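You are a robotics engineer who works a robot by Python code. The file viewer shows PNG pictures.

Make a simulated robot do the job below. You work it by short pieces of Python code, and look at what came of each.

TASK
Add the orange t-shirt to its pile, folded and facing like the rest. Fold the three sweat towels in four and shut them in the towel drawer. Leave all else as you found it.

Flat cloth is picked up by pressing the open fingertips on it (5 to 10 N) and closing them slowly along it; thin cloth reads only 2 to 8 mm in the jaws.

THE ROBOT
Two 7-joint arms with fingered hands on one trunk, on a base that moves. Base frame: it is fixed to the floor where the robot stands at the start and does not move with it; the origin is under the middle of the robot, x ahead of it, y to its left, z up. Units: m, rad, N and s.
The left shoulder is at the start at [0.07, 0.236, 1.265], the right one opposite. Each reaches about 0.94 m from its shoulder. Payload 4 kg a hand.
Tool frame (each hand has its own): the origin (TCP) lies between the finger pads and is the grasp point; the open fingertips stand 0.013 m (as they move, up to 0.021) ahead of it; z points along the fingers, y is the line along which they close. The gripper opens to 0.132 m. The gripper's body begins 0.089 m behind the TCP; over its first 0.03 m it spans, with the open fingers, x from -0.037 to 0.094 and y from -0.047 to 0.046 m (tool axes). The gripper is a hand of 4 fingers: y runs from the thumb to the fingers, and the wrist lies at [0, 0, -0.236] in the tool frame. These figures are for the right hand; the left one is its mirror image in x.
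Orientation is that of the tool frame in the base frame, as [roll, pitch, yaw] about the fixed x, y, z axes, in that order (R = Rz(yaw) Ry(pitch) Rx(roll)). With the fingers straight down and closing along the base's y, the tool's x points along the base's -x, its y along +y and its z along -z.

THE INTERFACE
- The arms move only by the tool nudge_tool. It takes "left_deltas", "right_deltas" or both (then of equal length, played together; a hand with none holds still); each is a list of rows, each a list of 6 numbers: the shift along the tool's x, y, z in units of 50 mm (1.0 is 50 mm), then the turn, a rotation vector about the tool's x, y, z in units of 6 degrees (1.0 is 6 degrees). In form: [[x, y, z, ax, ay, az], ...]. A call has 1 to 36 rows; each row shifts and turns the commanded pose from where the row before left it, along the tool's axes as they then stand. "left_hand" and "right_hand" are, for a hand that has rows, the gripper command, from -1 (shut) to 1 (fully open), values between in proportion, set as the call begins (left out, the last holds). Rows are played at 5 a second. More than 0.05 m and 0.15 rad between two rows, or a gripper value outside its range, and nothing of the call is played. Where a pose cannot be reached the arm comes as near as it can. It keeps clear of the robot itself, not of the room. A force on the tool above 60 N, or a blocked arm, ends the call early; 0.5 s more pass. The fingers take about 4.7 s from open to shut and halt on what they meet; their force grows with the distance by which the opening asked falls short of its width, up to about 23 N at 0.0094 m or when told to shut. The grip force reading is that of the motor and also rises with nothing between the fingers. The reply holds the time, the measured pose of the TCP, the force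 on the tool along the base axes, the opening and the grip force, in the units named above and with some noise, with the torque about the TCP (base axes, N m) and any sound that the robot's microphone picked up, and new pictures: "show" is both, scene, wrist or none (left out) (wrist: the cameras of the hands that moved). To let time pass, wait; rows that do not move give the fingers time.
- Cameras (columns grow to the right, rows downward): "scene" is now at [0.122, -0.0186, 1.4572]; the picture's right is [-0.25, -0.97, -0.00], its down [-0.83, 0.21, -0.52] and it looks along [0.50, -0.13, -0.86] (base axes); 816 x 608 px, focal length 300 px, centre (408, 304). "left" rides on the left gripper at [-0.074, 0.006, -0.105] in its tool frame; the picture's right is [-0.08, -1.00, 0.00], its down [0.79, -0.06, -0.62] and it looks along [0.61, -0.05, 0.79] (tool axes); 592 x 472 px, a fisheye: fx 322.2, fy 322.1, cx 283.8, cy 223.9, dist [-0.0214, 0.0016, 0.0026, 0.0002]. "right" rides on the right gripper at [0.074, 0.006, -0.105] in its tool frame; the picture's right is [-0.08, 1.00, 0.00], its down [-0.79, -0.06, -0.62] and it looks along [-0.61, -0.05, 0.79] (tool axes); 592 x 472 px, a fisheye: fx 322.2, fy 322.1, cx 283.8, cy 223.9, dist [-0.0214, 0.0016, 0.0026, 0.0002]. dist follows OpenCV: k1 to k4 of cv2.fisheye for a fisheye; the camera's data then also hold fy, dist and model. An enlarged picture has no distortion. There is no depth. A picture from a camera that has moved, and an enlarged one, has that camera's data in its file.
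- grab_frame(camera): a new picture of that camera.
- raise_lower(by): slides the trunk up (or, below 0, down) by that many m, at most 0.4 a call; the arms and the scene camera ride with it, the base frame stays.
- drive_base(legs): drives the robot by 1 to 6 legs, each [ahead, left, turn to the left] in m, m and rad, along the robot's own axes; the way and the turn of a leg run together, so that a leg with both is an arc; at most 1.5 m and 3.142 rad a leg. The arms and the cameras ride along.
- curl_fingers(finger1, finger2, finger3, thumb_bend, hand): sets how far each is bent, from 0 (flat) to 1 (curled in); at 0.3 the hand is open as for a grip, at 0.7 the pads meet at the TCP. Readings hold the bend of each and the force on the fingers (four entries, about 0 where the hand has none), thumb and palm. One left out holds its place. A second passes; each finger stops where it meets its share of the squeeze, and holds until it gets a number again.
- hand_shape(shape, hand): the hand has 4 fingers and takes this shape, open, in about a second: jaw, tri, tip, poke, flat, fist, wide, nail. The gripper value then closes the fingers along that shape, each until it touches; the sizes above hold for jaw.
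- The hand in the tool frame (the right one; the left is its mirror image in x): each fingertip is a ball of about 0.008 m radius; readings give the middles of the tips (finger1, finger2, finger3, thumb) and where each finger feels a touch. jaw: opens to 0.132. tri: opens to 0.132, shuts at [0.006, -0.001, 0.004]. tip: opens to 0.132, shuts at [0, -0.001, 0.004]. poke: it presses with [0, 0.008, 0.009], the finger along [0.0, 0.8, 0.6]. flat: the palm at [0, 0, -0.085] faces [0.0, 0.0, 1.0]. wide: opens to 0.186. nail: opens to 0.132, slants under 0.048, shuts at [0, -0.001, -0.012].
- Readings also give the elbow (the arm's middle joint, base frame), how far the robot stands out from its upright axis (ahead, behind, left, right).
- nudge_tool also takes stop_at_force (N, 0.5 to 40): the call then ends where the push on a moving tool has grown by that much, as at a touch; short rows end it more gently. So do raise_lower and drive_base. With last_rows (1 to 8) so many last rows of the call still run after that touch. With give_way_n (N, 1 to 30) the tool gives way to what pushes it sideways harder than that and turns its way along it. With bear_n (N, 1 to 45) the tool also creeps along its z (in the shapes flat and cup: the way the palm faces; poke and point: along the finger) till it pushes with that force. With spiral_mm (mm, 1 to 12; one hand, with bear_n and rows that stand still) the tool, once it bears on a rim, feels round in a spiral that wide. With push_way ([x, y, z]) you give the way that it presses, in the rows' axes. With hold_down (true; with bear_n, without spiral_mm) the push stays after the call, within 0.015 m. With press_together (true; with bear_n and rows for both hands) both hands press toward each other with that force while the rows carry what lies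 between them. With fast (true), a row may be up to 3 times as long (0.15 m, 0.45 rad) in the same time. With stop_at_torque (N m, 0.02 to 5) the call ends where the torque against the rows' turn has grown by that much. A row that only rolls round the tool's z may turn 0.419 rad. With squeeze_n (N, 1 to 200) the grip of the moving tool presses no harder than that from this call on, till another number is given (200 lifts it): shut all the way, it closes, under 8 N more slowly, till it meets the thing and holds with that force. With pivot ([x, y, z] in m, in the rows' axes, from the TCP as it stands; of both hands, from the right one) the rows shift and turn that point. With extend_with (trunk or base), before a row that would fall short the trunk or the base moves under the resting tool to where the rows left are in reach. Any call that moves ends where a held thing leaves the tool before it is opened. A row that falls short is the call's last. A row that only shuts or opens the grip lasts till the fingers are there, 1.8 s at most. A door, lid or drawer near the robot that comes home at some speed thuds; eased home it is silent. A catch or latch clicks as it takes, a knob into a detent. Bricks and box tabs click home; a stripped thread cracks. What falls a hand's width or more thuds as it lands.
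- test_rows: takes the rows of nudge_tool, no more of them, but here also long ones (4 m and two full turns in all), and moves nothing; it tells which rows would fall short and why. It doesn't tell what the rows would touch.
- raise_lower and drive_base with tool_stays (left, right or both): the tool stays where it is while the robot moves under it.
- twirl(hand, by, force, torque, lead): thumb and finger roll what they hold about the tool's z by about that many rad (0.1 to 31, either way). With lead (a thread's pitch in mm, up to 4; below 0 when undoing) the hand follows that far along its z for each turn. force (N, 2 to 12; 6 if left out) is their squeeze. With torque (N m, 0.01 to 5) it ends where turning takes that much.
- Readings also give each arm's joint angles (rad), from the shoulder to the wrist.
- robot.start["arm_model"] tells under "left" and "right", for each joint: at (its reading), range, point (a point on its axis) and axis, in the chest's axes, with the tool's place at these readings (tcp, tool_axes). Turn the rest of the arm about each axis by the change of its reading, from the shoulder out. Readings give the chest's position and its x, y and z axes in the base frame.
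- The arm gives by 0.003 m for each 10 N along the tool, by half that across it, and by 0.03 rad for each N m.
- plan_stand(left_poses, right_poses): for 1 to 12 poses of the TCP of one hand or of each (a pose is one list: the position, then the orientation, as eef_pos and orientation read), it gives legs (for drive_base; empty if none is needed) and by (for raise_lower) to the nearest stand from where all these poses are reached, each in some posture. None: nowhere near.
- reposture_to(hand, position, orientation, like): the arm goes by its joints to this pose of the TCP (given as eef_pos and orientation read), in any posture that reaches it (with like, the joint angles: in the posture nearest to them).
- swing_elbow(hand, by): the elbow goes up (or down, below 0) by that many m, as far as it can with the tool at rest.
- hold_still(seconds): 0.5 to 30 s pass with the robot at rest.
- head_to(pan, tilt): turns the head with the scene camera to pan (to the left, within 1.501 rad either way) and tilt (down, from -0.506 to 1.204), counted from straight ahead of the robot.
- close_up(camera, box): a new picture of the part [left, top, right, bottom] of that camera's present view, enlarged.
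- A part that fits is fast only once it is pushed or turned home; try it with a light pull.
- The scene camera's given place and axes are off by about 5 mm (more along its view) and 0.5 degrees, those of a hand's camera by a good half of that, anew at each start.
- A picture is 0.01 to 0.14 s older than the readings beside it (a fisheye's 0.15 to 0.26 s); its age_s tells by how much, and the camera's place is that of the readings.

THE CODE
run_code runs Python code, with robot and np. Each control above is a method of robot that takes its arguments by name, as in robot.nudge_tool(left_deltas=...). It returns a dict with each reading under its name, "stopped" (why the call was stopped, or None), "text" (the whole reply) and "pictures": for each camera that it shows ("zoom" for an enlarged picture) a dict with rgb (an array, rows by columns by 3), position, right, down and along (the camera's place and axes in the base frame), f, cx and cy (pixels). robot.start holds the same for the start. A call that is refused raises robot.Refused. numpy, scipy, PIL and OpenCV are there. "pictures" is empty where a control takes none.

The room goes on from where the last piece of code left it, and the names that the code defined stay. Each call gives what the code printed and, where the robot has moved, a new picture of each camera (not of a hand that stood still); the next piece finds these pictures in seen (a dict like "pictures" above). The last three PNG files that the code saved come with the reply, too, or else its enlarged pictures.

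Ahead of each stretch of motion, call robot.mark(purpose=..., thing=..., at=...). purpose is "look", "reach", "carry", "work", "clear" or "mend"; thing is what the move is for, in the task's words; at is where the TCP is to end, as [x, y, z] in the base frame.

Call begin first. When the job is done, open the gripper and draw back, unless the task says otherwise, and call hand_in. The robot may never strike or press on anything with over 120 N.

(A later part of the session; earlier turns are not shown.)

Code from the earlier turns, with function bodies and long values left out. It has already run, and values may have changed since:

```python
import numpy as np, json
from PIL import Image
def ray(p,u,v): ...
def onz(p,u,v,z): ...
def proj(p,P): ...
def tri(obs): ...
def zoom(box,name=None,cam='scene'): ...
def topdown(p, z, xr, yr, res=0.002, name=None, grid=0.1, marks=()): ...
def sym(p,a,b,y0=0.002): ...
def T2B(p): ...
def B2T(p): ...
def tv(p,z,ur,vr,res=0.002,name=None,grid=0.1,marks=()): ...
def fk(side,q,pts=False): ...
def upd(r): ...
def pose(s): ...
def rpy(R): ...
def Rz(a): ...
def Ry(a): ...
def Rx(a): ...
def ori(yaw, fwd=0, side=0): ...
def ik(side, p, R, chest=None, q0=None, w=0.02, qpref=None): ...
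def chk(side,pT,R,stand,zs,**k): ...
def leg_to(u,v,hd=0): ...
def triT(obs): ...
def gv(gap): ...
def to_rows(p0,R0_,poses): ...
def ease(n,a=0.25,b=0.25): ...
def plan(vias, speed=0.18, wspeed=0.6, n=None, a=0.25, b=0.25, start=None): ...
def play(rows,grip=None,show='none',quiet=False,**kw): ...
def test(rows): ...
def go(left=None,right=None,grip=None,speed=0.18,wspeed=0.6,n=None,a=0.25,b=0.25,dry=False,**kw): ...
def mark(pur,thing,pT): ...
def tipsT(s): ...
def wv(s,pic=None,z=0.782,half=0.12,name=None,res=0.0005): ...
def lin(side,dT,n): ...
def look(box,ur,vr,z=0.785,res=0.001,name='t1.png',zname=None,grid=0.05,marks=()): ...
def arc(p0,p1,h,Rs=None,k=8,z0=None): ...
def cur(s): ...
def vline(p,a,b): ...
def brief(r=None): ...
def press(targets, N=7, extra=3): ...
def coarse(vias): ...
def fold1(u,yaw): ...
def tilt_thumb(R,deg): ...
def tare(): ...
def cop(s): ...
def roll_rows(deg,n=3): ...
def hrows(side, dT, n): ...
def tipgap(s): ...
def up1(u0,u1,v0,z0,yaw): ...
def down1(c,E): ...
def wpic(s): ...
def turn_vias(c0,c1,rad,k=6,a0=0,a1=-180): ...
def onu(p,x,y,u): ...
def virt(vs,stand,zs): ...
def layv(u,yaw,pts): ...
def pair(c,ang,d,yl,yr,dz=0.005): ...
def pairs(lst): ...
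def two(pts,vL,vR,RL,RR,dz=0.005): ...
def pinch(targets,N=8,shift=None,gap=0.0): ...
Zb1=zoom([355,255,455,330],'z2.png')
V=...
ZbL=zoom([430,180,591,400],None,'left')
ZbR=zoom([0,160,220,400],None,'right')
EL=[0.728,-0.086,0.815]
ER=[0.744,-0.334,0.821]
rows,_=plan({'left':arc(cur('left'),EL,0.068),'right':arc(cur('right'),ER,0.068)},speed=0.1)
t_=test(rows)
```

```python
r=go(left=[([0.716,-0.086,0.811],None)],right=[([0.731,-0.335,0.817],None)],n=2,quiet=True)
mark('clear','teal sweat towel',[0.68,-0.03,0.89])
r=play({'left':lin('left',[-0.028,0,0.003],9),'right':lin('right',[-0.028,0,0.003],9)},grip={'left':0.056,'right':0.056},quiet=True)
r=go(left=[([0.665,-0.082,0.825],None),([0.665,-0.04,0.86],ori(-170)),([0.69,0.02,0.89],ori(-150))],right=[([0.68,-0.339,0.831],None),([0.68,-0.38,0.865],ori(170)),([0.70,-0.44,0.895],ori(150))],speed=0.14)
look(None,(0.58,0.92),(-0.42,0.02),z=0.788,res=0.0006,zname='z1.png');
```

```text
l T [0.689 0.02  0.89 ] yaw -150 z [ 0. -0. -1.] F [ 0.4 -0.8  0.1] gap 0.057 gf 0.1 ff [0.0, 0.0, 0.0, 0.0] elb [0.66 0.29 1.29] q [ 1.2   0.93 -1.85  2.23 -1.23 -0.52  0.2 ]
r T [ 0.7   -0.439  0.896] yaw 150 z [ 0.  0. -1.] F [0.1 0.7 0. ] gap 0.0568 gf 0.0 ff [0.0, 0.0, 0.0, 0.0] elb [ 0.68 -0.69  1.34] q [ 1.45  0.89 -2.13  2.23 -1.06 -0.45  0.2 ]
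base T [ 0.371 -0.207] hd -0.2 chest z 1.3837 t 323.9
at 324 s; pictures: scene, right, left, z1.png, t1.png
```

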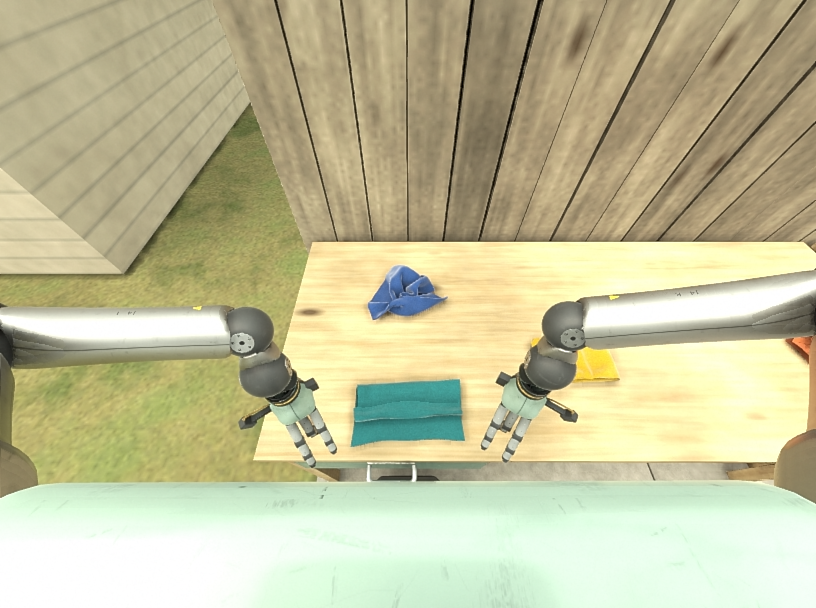

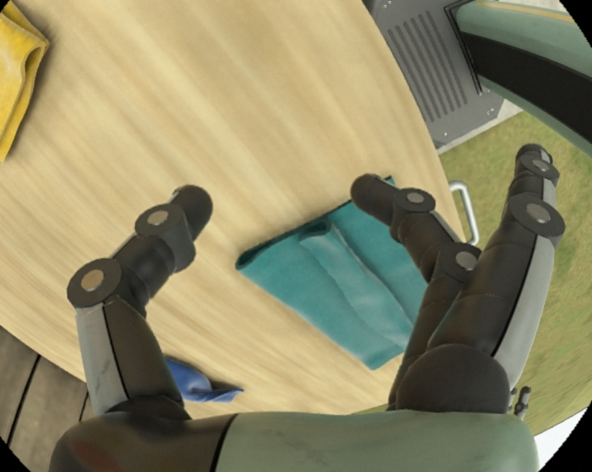

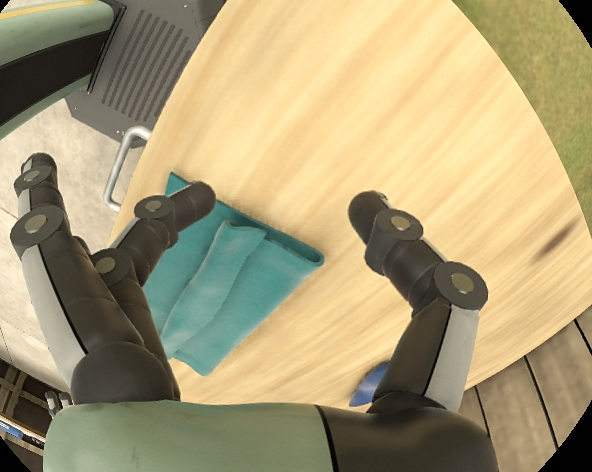

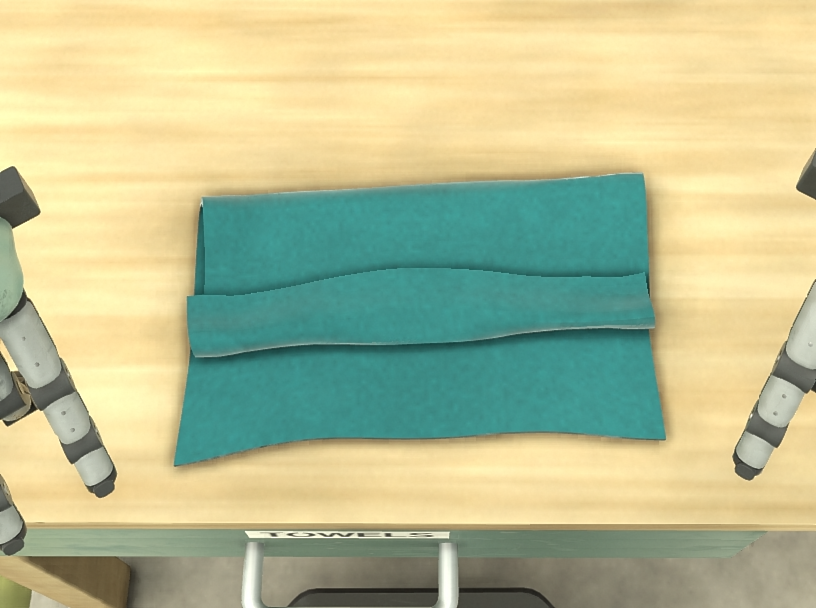

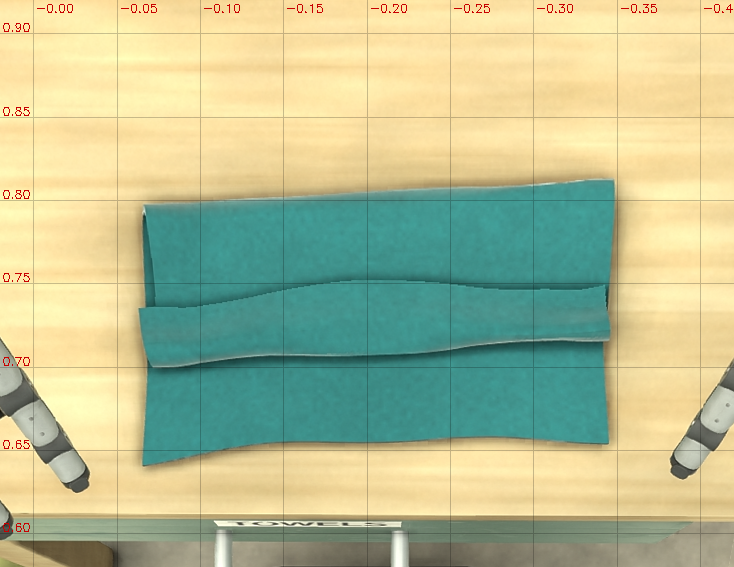

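```python
mark('mend','teal sweat towel',[0.64,-0.115,0.825])
RL=tilt_thumb(ori(-180),15);RR=tilt_thumb(ori(180),15)
V={'left':[([0.72,-0.07,0.875],tilt_thumb(ori(-170),10)),([0.727,-0.118,0.845],RL),([0.727,-0.12,0.816],RL)],
   'right':[([0.735,-0.35,0.88],tilt_thumb(ori(170),10)),([0.742,-0.302,0.85],RR),([0.742,-0.30,0.822],RR)]}
rows,_=plan(V,speed=0.14)
t_=test(rows)
if 'every row is in reach' in t_['text']:
    r=play(rows,grip={'left':0.08,'right':0.08}); print([tipsT(s)[3].round(3) for s in('left','right')])
    r=go(left=[([0.69,-0.12,0.816],None),([0.645,-0.12,0.823],None)],right=[([0.705,-0.30,0.822],None),([0.66,-0.30,0.829],None)],speed=0.07)
    look(None,(0.58,0.92),(-0.42,0.02),z=0.788,res=0.0006,zname='z1.png');
```

```text
TEST 9 rows: every row is in reach
left fingertips at the last pose, as now bent (base frame): [[0.639, -0.016, 0.853], [0.701, -0.031, 0.819], [0.646, -0.061, 0.851], [0.772, -0.021, 0.802]]
right fingertips at the last pose, as now bent (base frame): [[0.683, -0.238, 0.859], [0.739, -0.208, 0.825], [0.677, -0.192, 0.859], [0.81, -0.198, 0.808]]
l T [ 0.727 -0.12   0.815] yaw -180 z [-0.26  0.   -0.97] F [ 0.4 -0.3  0.2] gap 0.077 gf 0.2 ff [0.1, 0.0, 0.0, 0.0] elb [0.75 0.12 1.25] q [ 1.19  0.36 -1.93  1.62 -1.18 -0.14 -0.31]
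r T [ 0.742 -0.301  0.82 ] yaw 180 z [-0.26 -0.   -0.97] F [-0.2  0.2  0.7] gap 0.0774 gf 0.1 ff [0.0, 0.0, 0.0, 0.0] elb [ 0.77 -0.53  1.28] q [ 1.32  0.33 -2.09  1.63 -1.06 -0.02 -0.27]
base T [ 0.371 -0.207] hd -0.2 chest z 1.3829 t 326.2
[array([ 0.773, -0.119,  0.799]), array([ 0.789, -0.301,  0.805])]
l T [ 0.645 -0.119  0.823] yaw -180 z [-0.26  0.   -0.97] F [ 0.6 -0.4  0.2] gap 0.077 gf 0.2 ff [0.1, 0.0, 0.0, 0.0] elb [0.74 0.14 1.23] q [ 1.14  0.4  -1.94  1.87 -1.19 -0.29 -0.12]
r T [ 0.659 -0.301  0.83 ] yaw 180 z [-0.26 -0.   -0.97] F [0.1 0.5 0.7] gap 0.0774 gf 0.0 ff [0.0, 0.0, 0.0, 0.0] elb [ 0.76 -0.54  1.28] q [ 1.29  0.38 -2.11  1.89 -1.05 -0.18 -0.09]
base T [ 0.371 -0.207] hd -0.2 chest z 1.3833 t 328.1
at 328 s; pictures: scene, right, left, z1.png, t1.png
```

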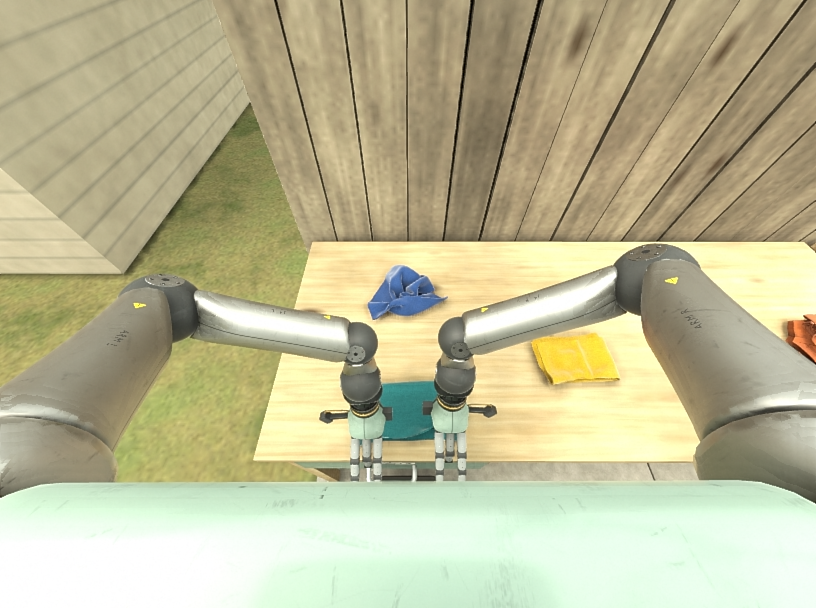

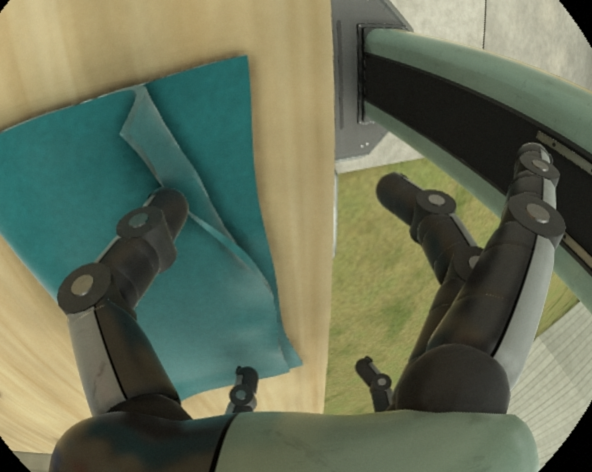

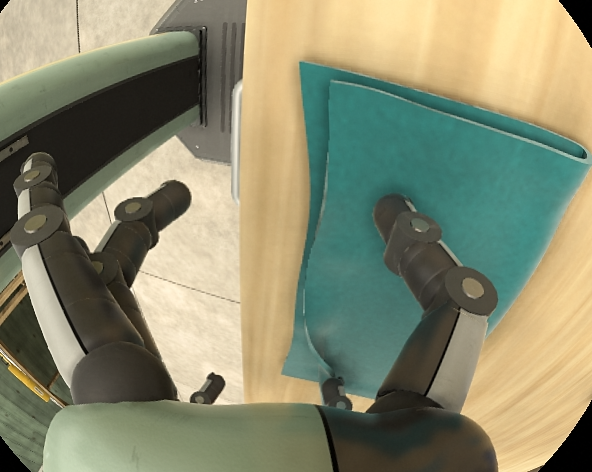

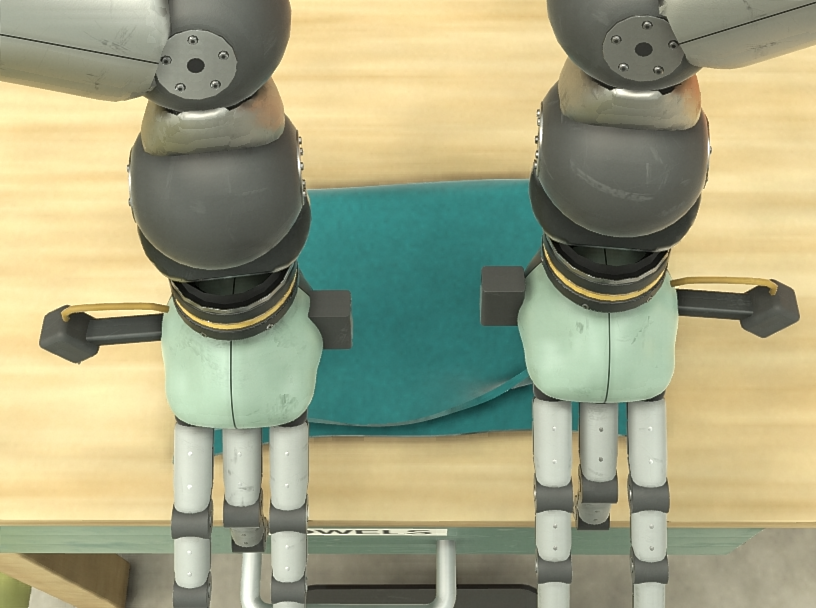

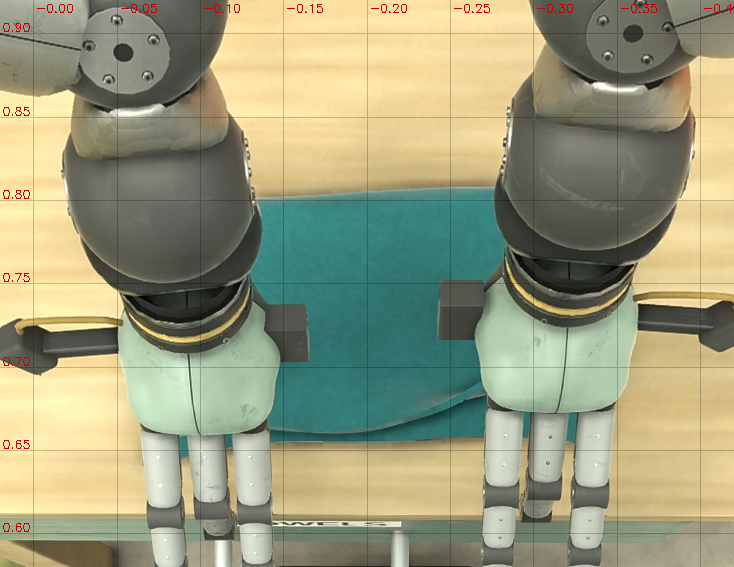

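```python
r=go(left=[([0.645,-0.11,0.85],None),([0.66,-0.06,0.88],None)],right=[([0.645,-0.308,0.823],None),([0.612,-0.325,0.822],None)],speed=0.06)
print(tipsT('right')[3])
```

```text
l T [ 0.66  -0.061  0.881] yaw -180 z [-0.26  0.   -0.97] F [ 0.3 -0.4  0.1] gap 0.077 gf 0.1 ff [0.1, 0.1, 0.0, 0.1] elb [0.73 0.2  1.28] q [ 1.26  0.6  -1.92  2.06 -1.25 -0.21 -0.14]
r T [ 0.612 -0.324  0.822] yaw 180 z [-0.26 -0.   -0.97] F [-0.1  0.6  0.6] gap 0.0774 gf 0.1 ff [0.0, 0.0, 0.1, 0.1] elb [ 0.75 -0.56  1.27] q [ 1.26  0.44 -2.17  2.   -1.01 -0.29 -0.06]
base T [ 0.371 -0.207] hd -0.2 chest z 1.383 t 330.6
[ 0.65909704 -0.32523416  0.80736255]
at 331 s; pictures: scene, right, left
```

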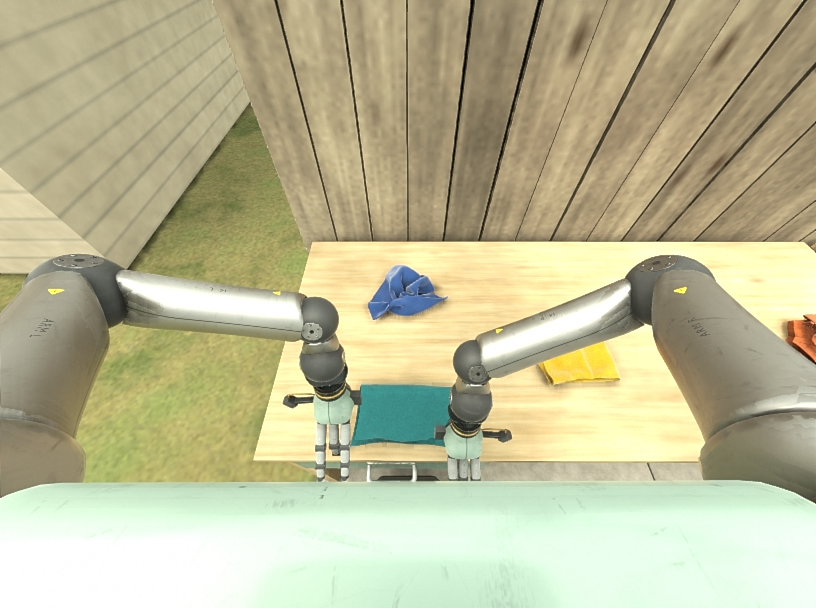

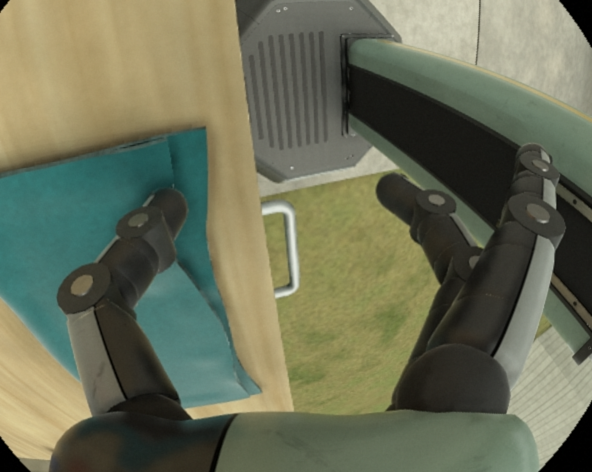

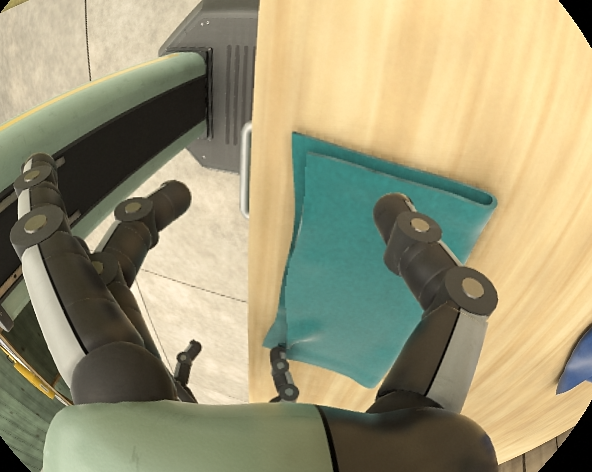

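```python
mark('clear','teal sweat towel',[0.80,-0.47,0.92])
r=go(left=[([0.68,-0.03,0.895],ori(-175)),([0.80,0.05,0.92],ori(-160))],right=[([0.612,-0.335,0.865],None),([0.80,-0.47,0.925],ori(160))],speed=0.17,grip={'left':0.05,'right':0.05})
look(None,(0.58,0.92),(-0.42,0.02),z=0.788,res=0.0006);
Image.fromarray(ZbL['rgb']).save('z1.png');Image.fromarray(ZbR['rgb']).save('z2.png')
```

```text
l T [0.8   0.049 0.92 ] yaw -160 z [ 0. -0. -1.] F [ 0.3 -0.4  0.2] gap 0.0491 gf 0.1 ff [0.1, 0.0, 0.0, 0.1] elb [0.68 0.29 1.34] q [ 1.41  0.91 -1.87  1.98 -1.21 -0.26 -0.18]
r T [ 0.802 -0.469  0.925] yaw 160 z [ 0.  0. -1.] F [-0.2  0.4  0. ] gap 0.0495 gf 0.1 ff [0.0, 0.1, 0.0, 0.0] elb [ 0.69 -0.69  1.38] q [ 1.6   0.88 -2.12  2.   -1.08 -0.19 -0.16]
base T [ 0.371 -0.207] hd -0.2 chest z 1.3836 t 333.4
at 333 s; pictures: scene, right, left, t1.png, z1.png, z2.png
```

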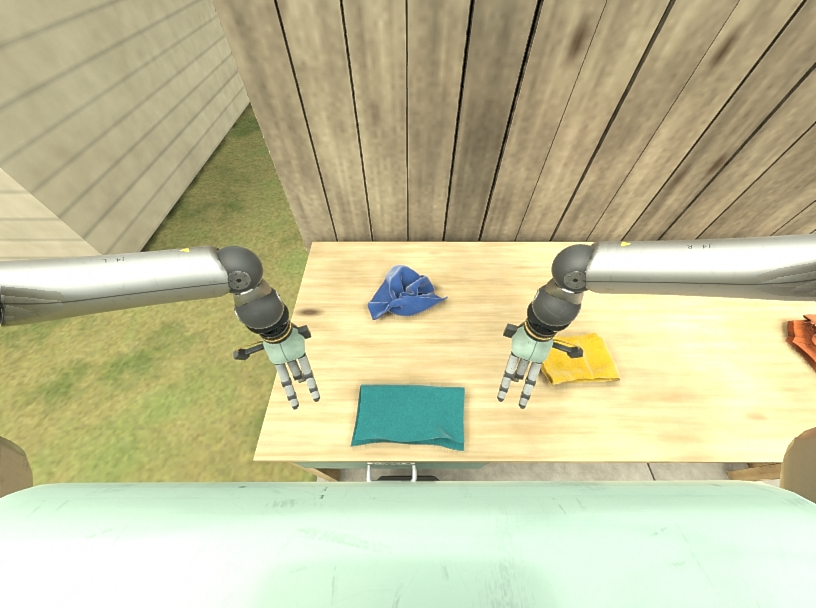

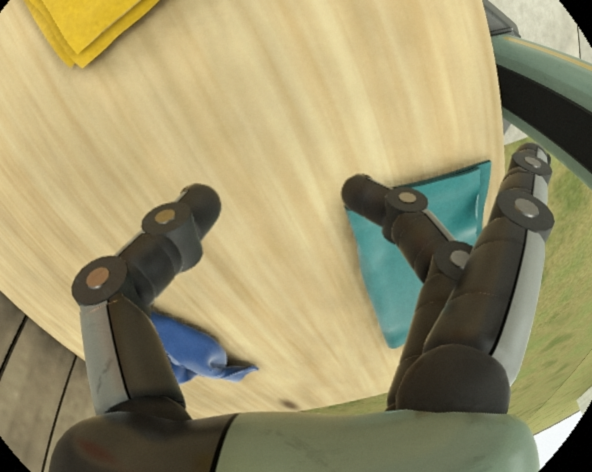

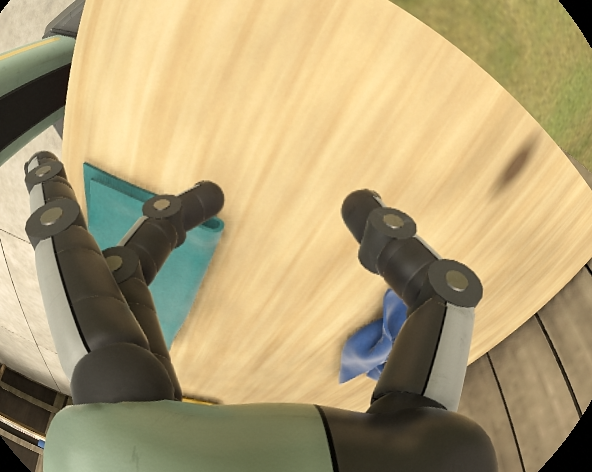

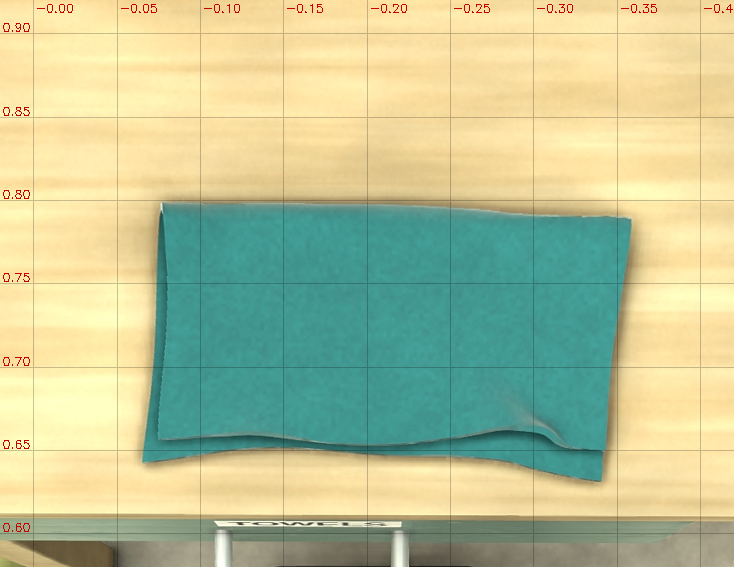

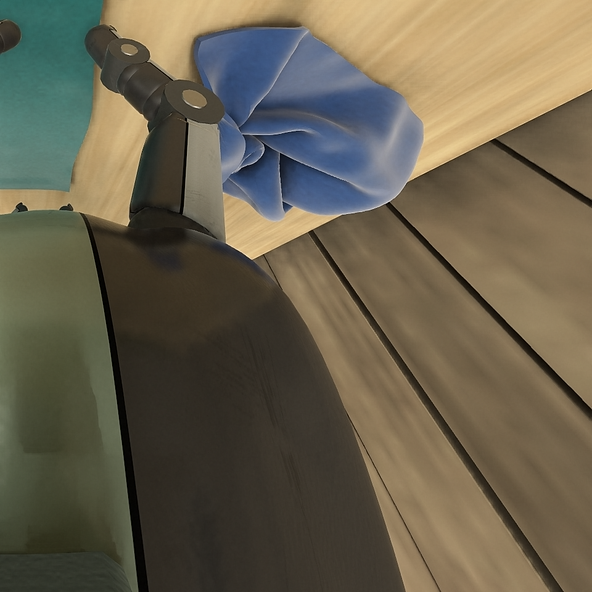

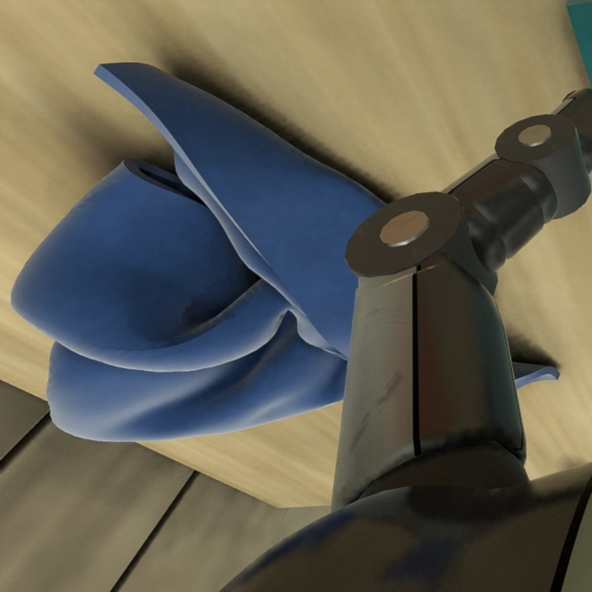

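```python
mark('reach','blue sweat towel',[1.03,-0.10,0.81])
r=robot.drive_base(legs=[leg_to(0.52,-0.21,0)]); brief(r)
p,Zb2=look(None,(0.97,1.29),(-0.38,-0.03),z=0.8,res=0.0005,zname='z1.png')
```

```text
l T [0.949 0.048 0.919] yaw -160 z [ 0. -0. -1.] F [ 0.6 -0.4  0.1] gap 0.0491 gf 0.0 ff [0.1, 0.1, 0.0, 0.0] elb [0.82 0.28 1.34] q [ 1.41  0.9  -1.87  1.98 -1.21 -0.26 -0.18]
r T [ 0.952 -0.469  0.924] yaw 161 z [-0.  0. -1.] F [0.1 0.4 0.3] gap 0.0495 gf 0.1 ff [0.0, 0.0, 0.0, 0.0] elb [ 0.84 -0.69  1.37] q [ 1.6   0.87 -2.12  2.   -1.08 -0.19 -0.16]
base T [ 0.522 -0.209] hd 0.1 chest z 1.3836 t 335.4
at 335 s; pictures: scene, right, left, z1.png, t1.png
```

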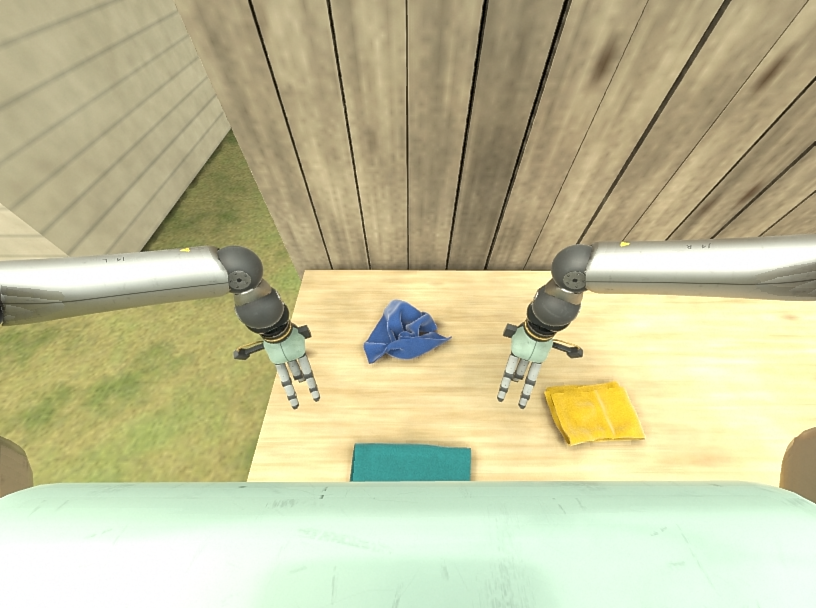

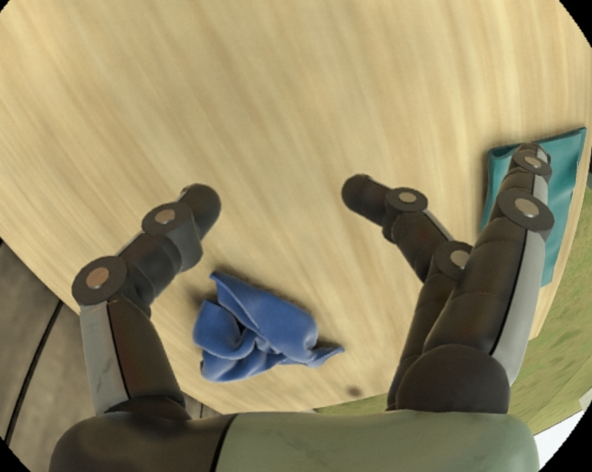

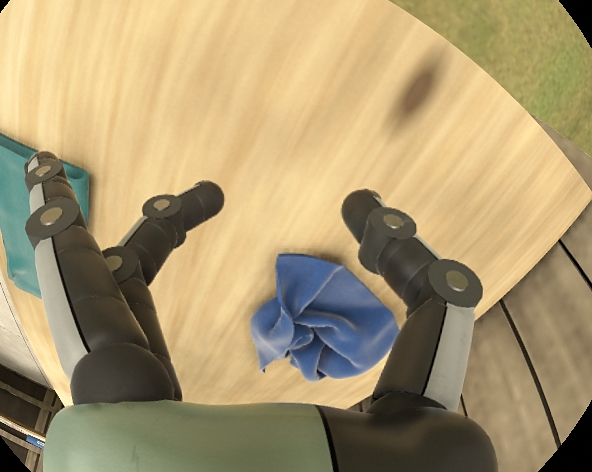

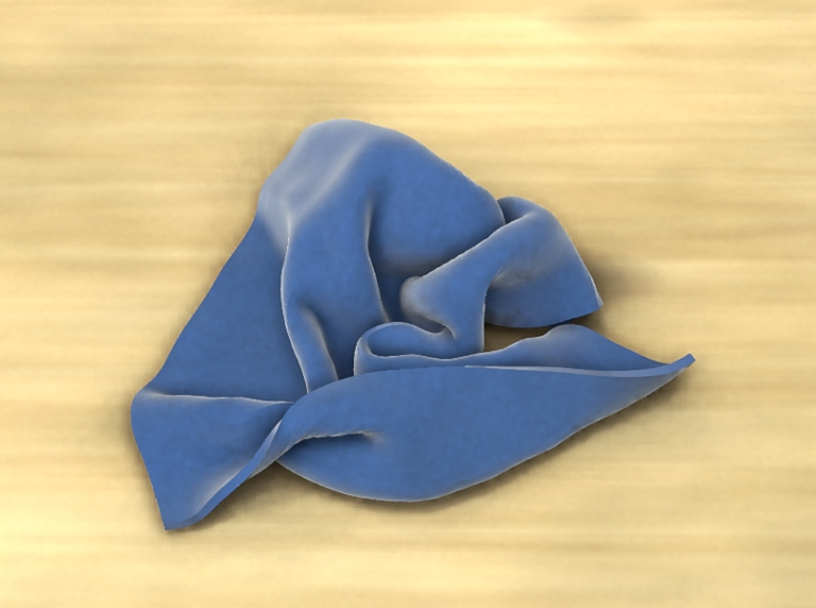

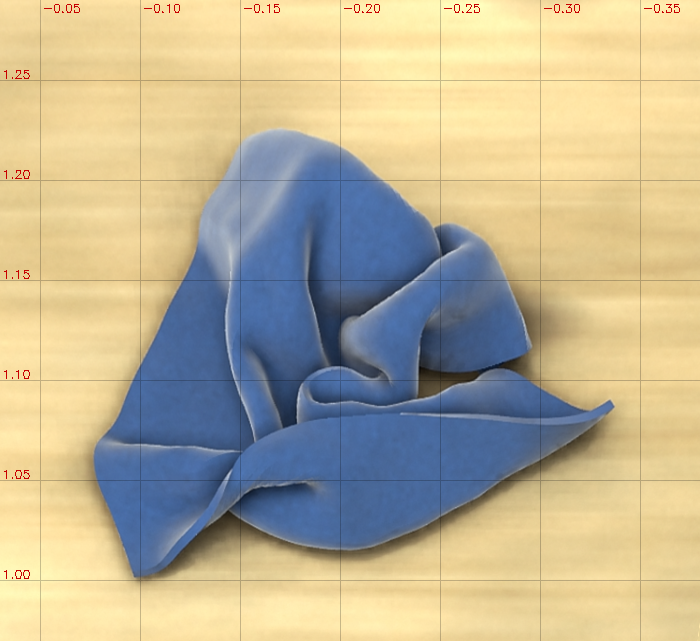

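```python
ZL=zoom([240,235,400,395],'z1.png','left'); ZR=zoom([185,255,355,400],'z2.png','right')
```

```text
at 335 s; pictures: z1.png, z2.png
```

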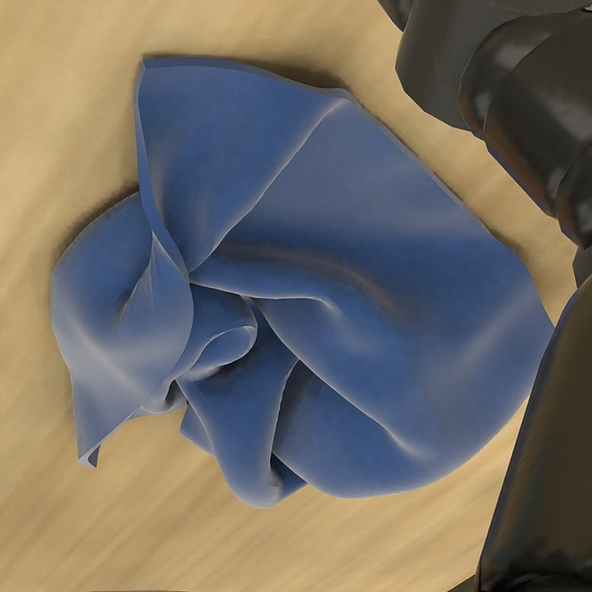

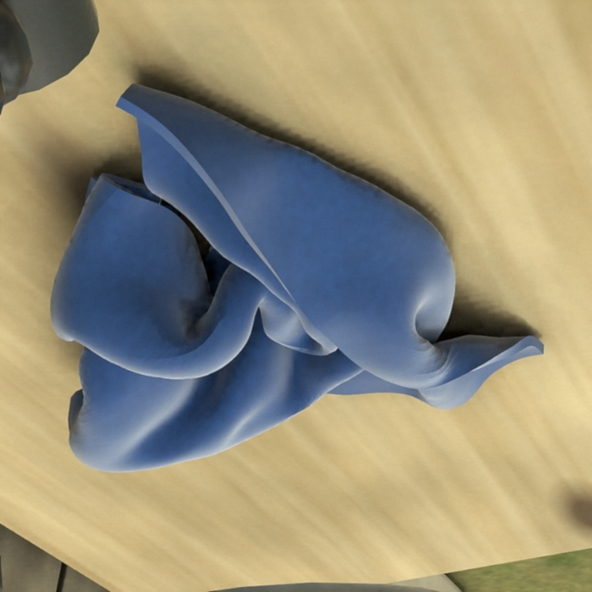

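```python
print('P',triT([(Zb2,167,527),(ZL,145,60),(Zb1,148,525)]),'P right',triT([(Zb2,167,527),(ZR,542,345)]))
print('Q',triT([(Zb2,692,357),(ZR,121,103),(Zb1,755,340)]),'Q rr',triT([(ZR,121,103),(ZbR,98,70)]),'Q left',triT([(Zb2,692,357),(ZL,95,465)]))
print('left fold',triT([(Zb2,137,395),(ZL,343,95)]))
# raised edge: intersect scene rays with the curve seen from the right hand
def curve_tri(pa,uva,pb,poly):
    poly=np.array(poly,float); t=np.linspace(0,len(poly)-1,200); pts=np.stack([np.interp(t,np.arange(len(poly)),poly[:,k]) for k in(0,1)],1)
    best=min(((tri([(pa,*uva),(pb,*q)])[1][0],i) for i,q in enumerate(pts))); return triT([(pa,*uva),(pb,*pts[best[1]])])
edge=[(121,103),(150,125),(185,150),(215,190),(245,232),(275,272),(295,305)]
for uv in[(660,372),(620,374),(570,371),(520,368)]: print(uv,curve_tri(Zb2,uv,ZR,edge))
edgeL=[(145,60),(138,90),(141,140),(147,200),(165,240),(185,275)]
for uv in[(195,518),(225,490),(255,463),(280,425)]: print(uv,curve_tri(Zb2,uv,ZL,edgeL))
```

```text
P (array([ 1.0093, -0.0954,  0.7834]), array([0.0008, 0.001 , 0.0002])) P right (array([ 1.0131, -0.095 ,  0.7819]), array([0.002, 0.002]))
Q (array([ 1.0928, -0.3369,  0.7957]), array([0.002 , 0.0045, 0.0025])) Q rr (array([ 1.0856, -0.3494,  0.8142]), array([0.0014, 0.0014])) Q left (array([ 1.0889, -0.3361,  0.7974]), array([0.0006, 0.0006]))
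left fold (array([ 1.073 , -0.0774,  0.7896]), array([0.0005, 0.0005]))
(660, 372) (array([ 1.0483, -0.3118,  0.8584]), array([0., 0.]))
(620, 374) (array([ 1.0458, -0.2941,  0.8634]), array([0.0011, 0.0011]))
(570, 371) (array([ 1.0555, -0.2743,  0.8496]), array([0.0017, 0.0017]))
(520, 368) (array([ 1.0656, -0.2536,  0.8353]), array([0.0024, 0.0024]))
(195, 518) (array([ 1.012 , -0.1084,  0.7891]), array([0., 0.]))
(225, 490) (array([ 1.0199, -0.1223,  0.8014]), array([0., 0.]))
(255, 463) (array([ 1.0292, -0.1358,  0.8095]), array([0., 0.]))
(280, 425) (array([ 1.0435, -0.1468,  0.8182]), array([0.0001, 0.0001]))
at 335 s; pictures: none, as the robot has not moved
```

```python
V={'left':[([1.01,-0.06,0.88],ori(-154)),([1.026,-0.112,0.84],ori(-152))],
   'right':[([1.06,-0.37,0.895],ori(185)),([1.088,-0.328,0.86],ori(195))]}
V2={s:V[s]+[([V[s][-1][0][0],V[s][-1][0][1],0.793],None)] for s in V}
t_=test(plan(V2)[0])
if 'every row is in reach' in t_['text']:
    r=play(plan(V)[0],grip={'left':0.036,'right':0.044})
    Wl=wpic('left');Wr=wpic('right');wv('left',Wl,z=0.787,half=0.07);wv('right',Wr,z=0.805,half=0.07)
    ZR2=zoom([180,60,400,280],'z1.png','right')
```

```text
TEST 11 rows: every row is in reach
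left fingertips at the last pose, as now bent (base frame): [[0.936, -0.02, 0.804], [1.004, 0.001, 0.789], [0.963, -0.056, 0.804], [1.06, 0.04, 0.79]]
right fingertips at the last pose, as now bent (base frame): [[1.035, -0.246, 0.805], [1.091, -0.198, 0.789], [1.017, -0.203, 0.805], [1.152, -0.173, 0.79]]
l T [ 1.026 -0.112  0.841] yaw -152 z [ 0.  0. -1.] F [ 0.4 -0.5  0.3] gap 0.037 gf 0.1 ff [0.0, 0.0, 0.0, 0.0] elb [0.91 0.12 1.27] q [ 1.26  0.35 -1.83  1.42 -1.16 -0.25 -0.03]
r T [ 1.087 -0.327  0.861] yaw -165 z [ 0.01 -0.   -1.  ] F [-0.   0.7  0.3] gap 0.0436 gf 0.1 ff [0.0, 0.0, 0.0, 0.0] elb [ 0.93 -0.51  1.33] q [ 1.48  0.27 -2.14  1.3  -0.96  0.06 -0.76]
base T [ 0.522 -0.209] hd 0.1 chest z 1.3832 t 337.5
at 337 s; pictures: scene, right, left, left_td.png, right_td.png, z1.png
```

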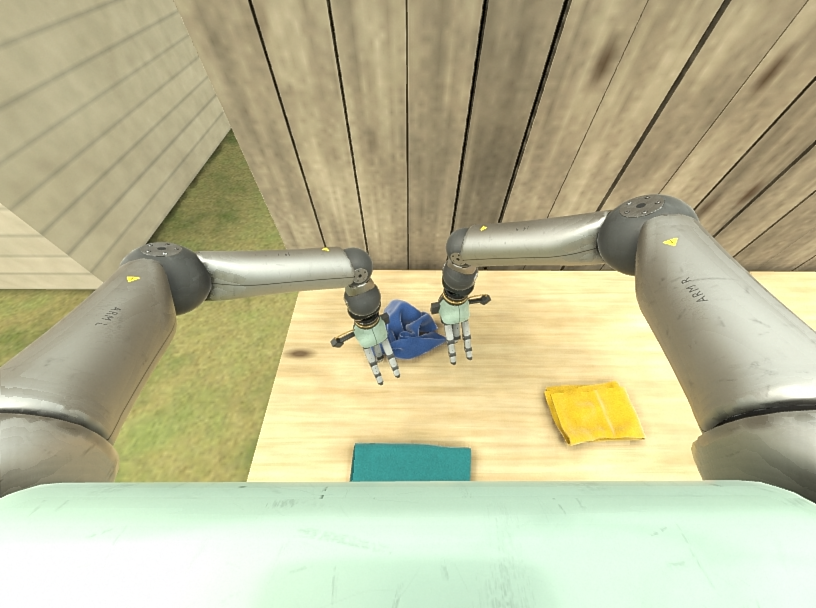

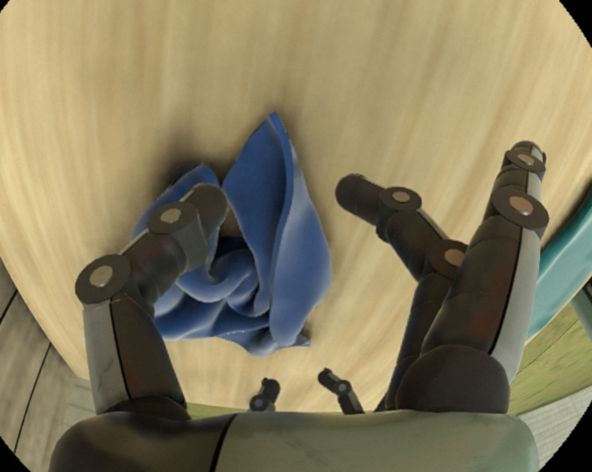

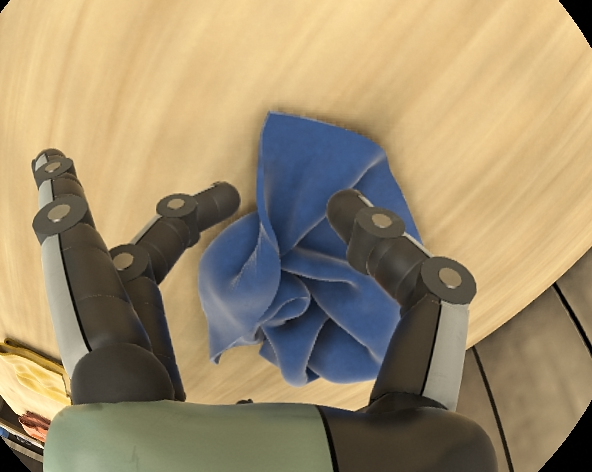

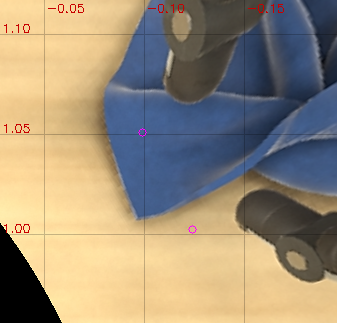

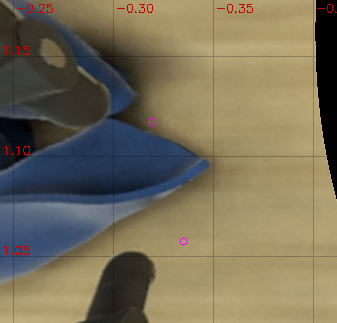

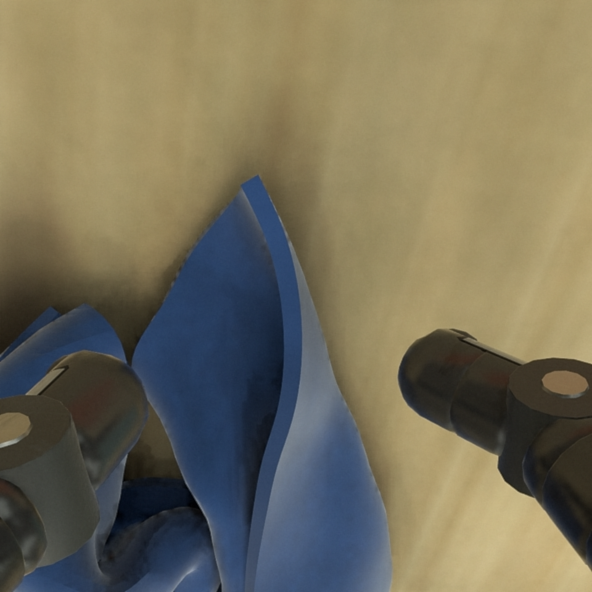

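```python
print(cur('left'),cur('right'))
p,Z=look(None,(0.55,1.35),(-0.85,0.2),z=0.79)
```

```text
[ 1.02581131 -0.11198391  0.8408    ] [ 1.08696764 -0.32741472  0.8607    ]
at 337 s; pictures: t1.png
```

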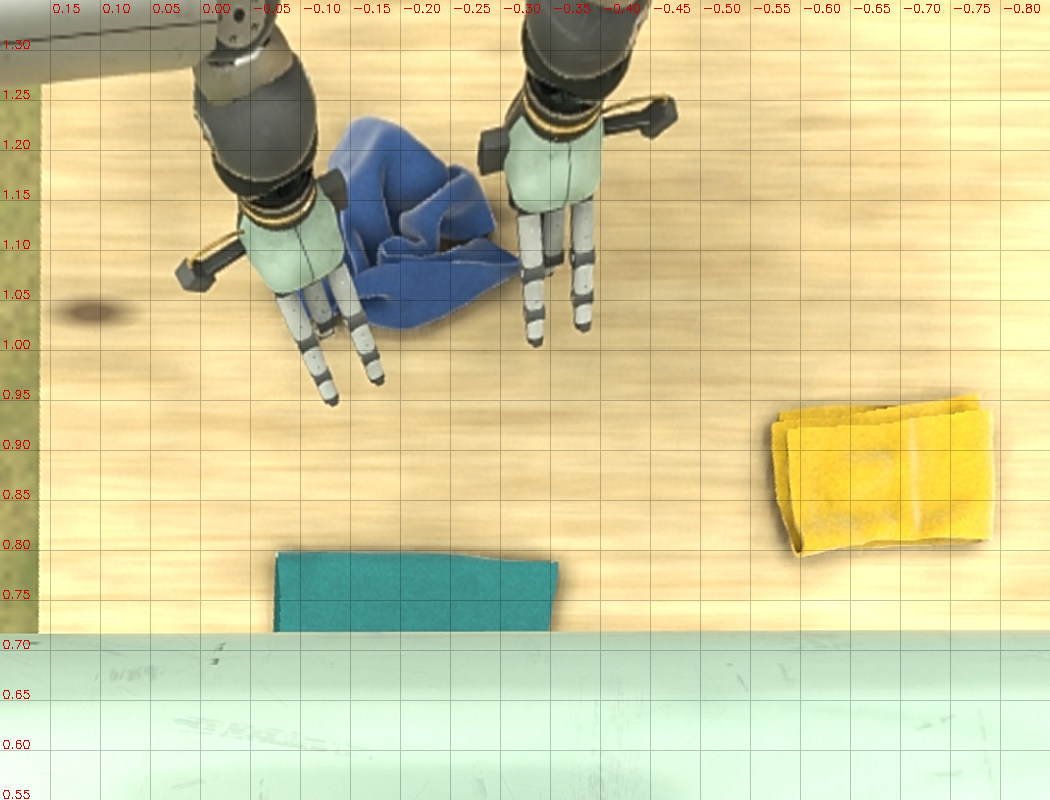

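```python
pl=wpic('left'); pr=wpic('right')
Image.fromarray(np.hstack([pl['rgb'],pr['rgb']])).save('w.png')
a=wv('left',pl,z=0.785,half=0.09); b=wv('right',pr,z=0.80,half=0.09)
print(tipsT('left'),tipsT('right'))
```

```text
[array([ 0.92811101, -0.13703269,  0.8495475 ]), array([ 1.00249727, -0.12390415,  0.8360059 ]), array([ 0.94602071, -0.17992598,  0.85263275]), array([ 1.0507362 , -0.09899067,  0.83860097])] [array([ 0.99629204, -0.37501484,  0.87068571]), array([ 1.0572643 , -0.33504551,  0.85442761]), array([ 0.98133217, -0.33275152,  0.87217727]), array([ 1.11683901, -0.31944637,  0.85797306])]
at 337 s; pictures: w.png, left_td.png, right_td.png
```

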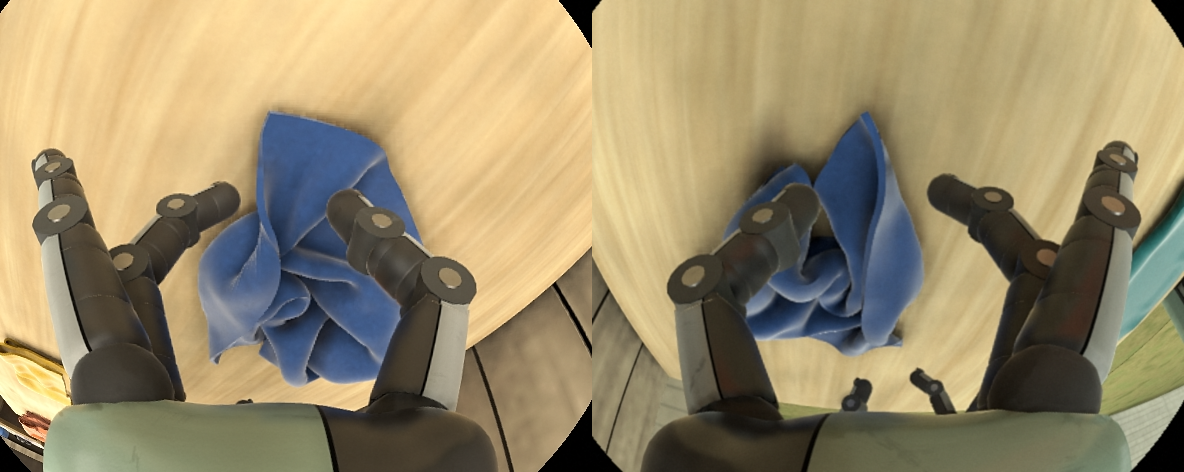

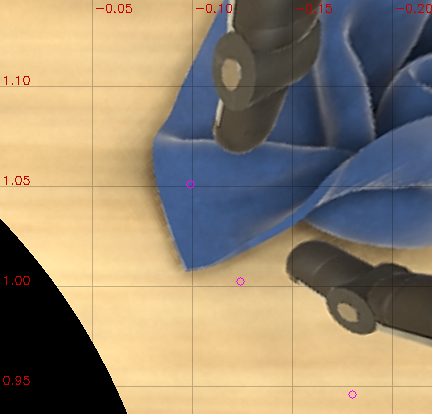

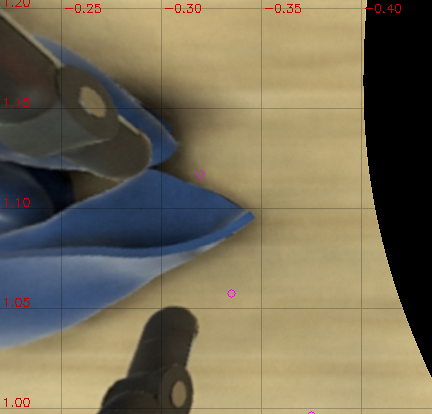

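```python
mark('reach','blue sweat towel',[1.026,-0.112,0.795])
r=pinch({'left':[1.026,-0.112,0.801],'right':[1.088,-0.324,0.804]},N=7)
```

```text
l T [ 1.026 -0.112  0.794] yaw -152 z [ 0.01  0.01 -1.  ] F [0.6 0.3 6.1] gap 0.0354 gf 0.0 ff [0.1, 0.1, 0.1, 0.0] elb [0.9  0.1  1.25] q [ 1.19  0.3  -1.88  1.29 -1.06 -0.25 -0.09]
r T [ 1.088 -0.325  0.799] yaw -165 z [ 0.01 -0.   -1.  ] F [-1.5 -0.4  6.8] gap 0.0442 gf 0.2 ff [0.1, 2.4, 0.0, 0.0] elb [ 0.92 -0.48  1.29] q [ 1.35  0.19 -2.18  1.1  -0.88  0.07 -0.82]
base T [ 0.522 -0.209] hd 0.1 chest z 1.384 t 341.0
cop {'left': array([-0.   , -0.029,  5.794]), 'right': array([ 1.000e-03, -9.000e-03,  6.508e+00])}
cop {'left': array([-0.005, -0.033,  4.197]), 'right': array([-0.000e+00, -4.000e-03,  7.732e+00])}
l T [ 1.026 -0.112  0.793] yaw -152 z [ 0.05  0.03 -1.  ] F [0.  0.2 7.6] gap 0.0007 gf 23.4 ff [1.2, 0.0, 1.0, 0.0] elb [0.9  0.1  1.25] q [ 1.19  0.3  -1.9   1.32 -1.05 -0.32 -0.06]
r T [ 1.089 -0.324  0.8  ] yaw -165 z [ 0.01 -0.   -1.  ] F [ 0.4 -0.2  6.4] gap 0.0 gf 23.0 ff [0.1, 1.7, 0.0, 0.0] elb [ 0.92 -0.48  1.29] q [ 1.35  0.19 -2.18  1.11 -0.88  0.06 -0.82]
base T [ 0.522 -0.209] hd 0.1 chest z 1.3839 t 348.7
{'left': 0.0171, 'right': 0.0186}
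at 349 s; pictures: scene, right, left
```

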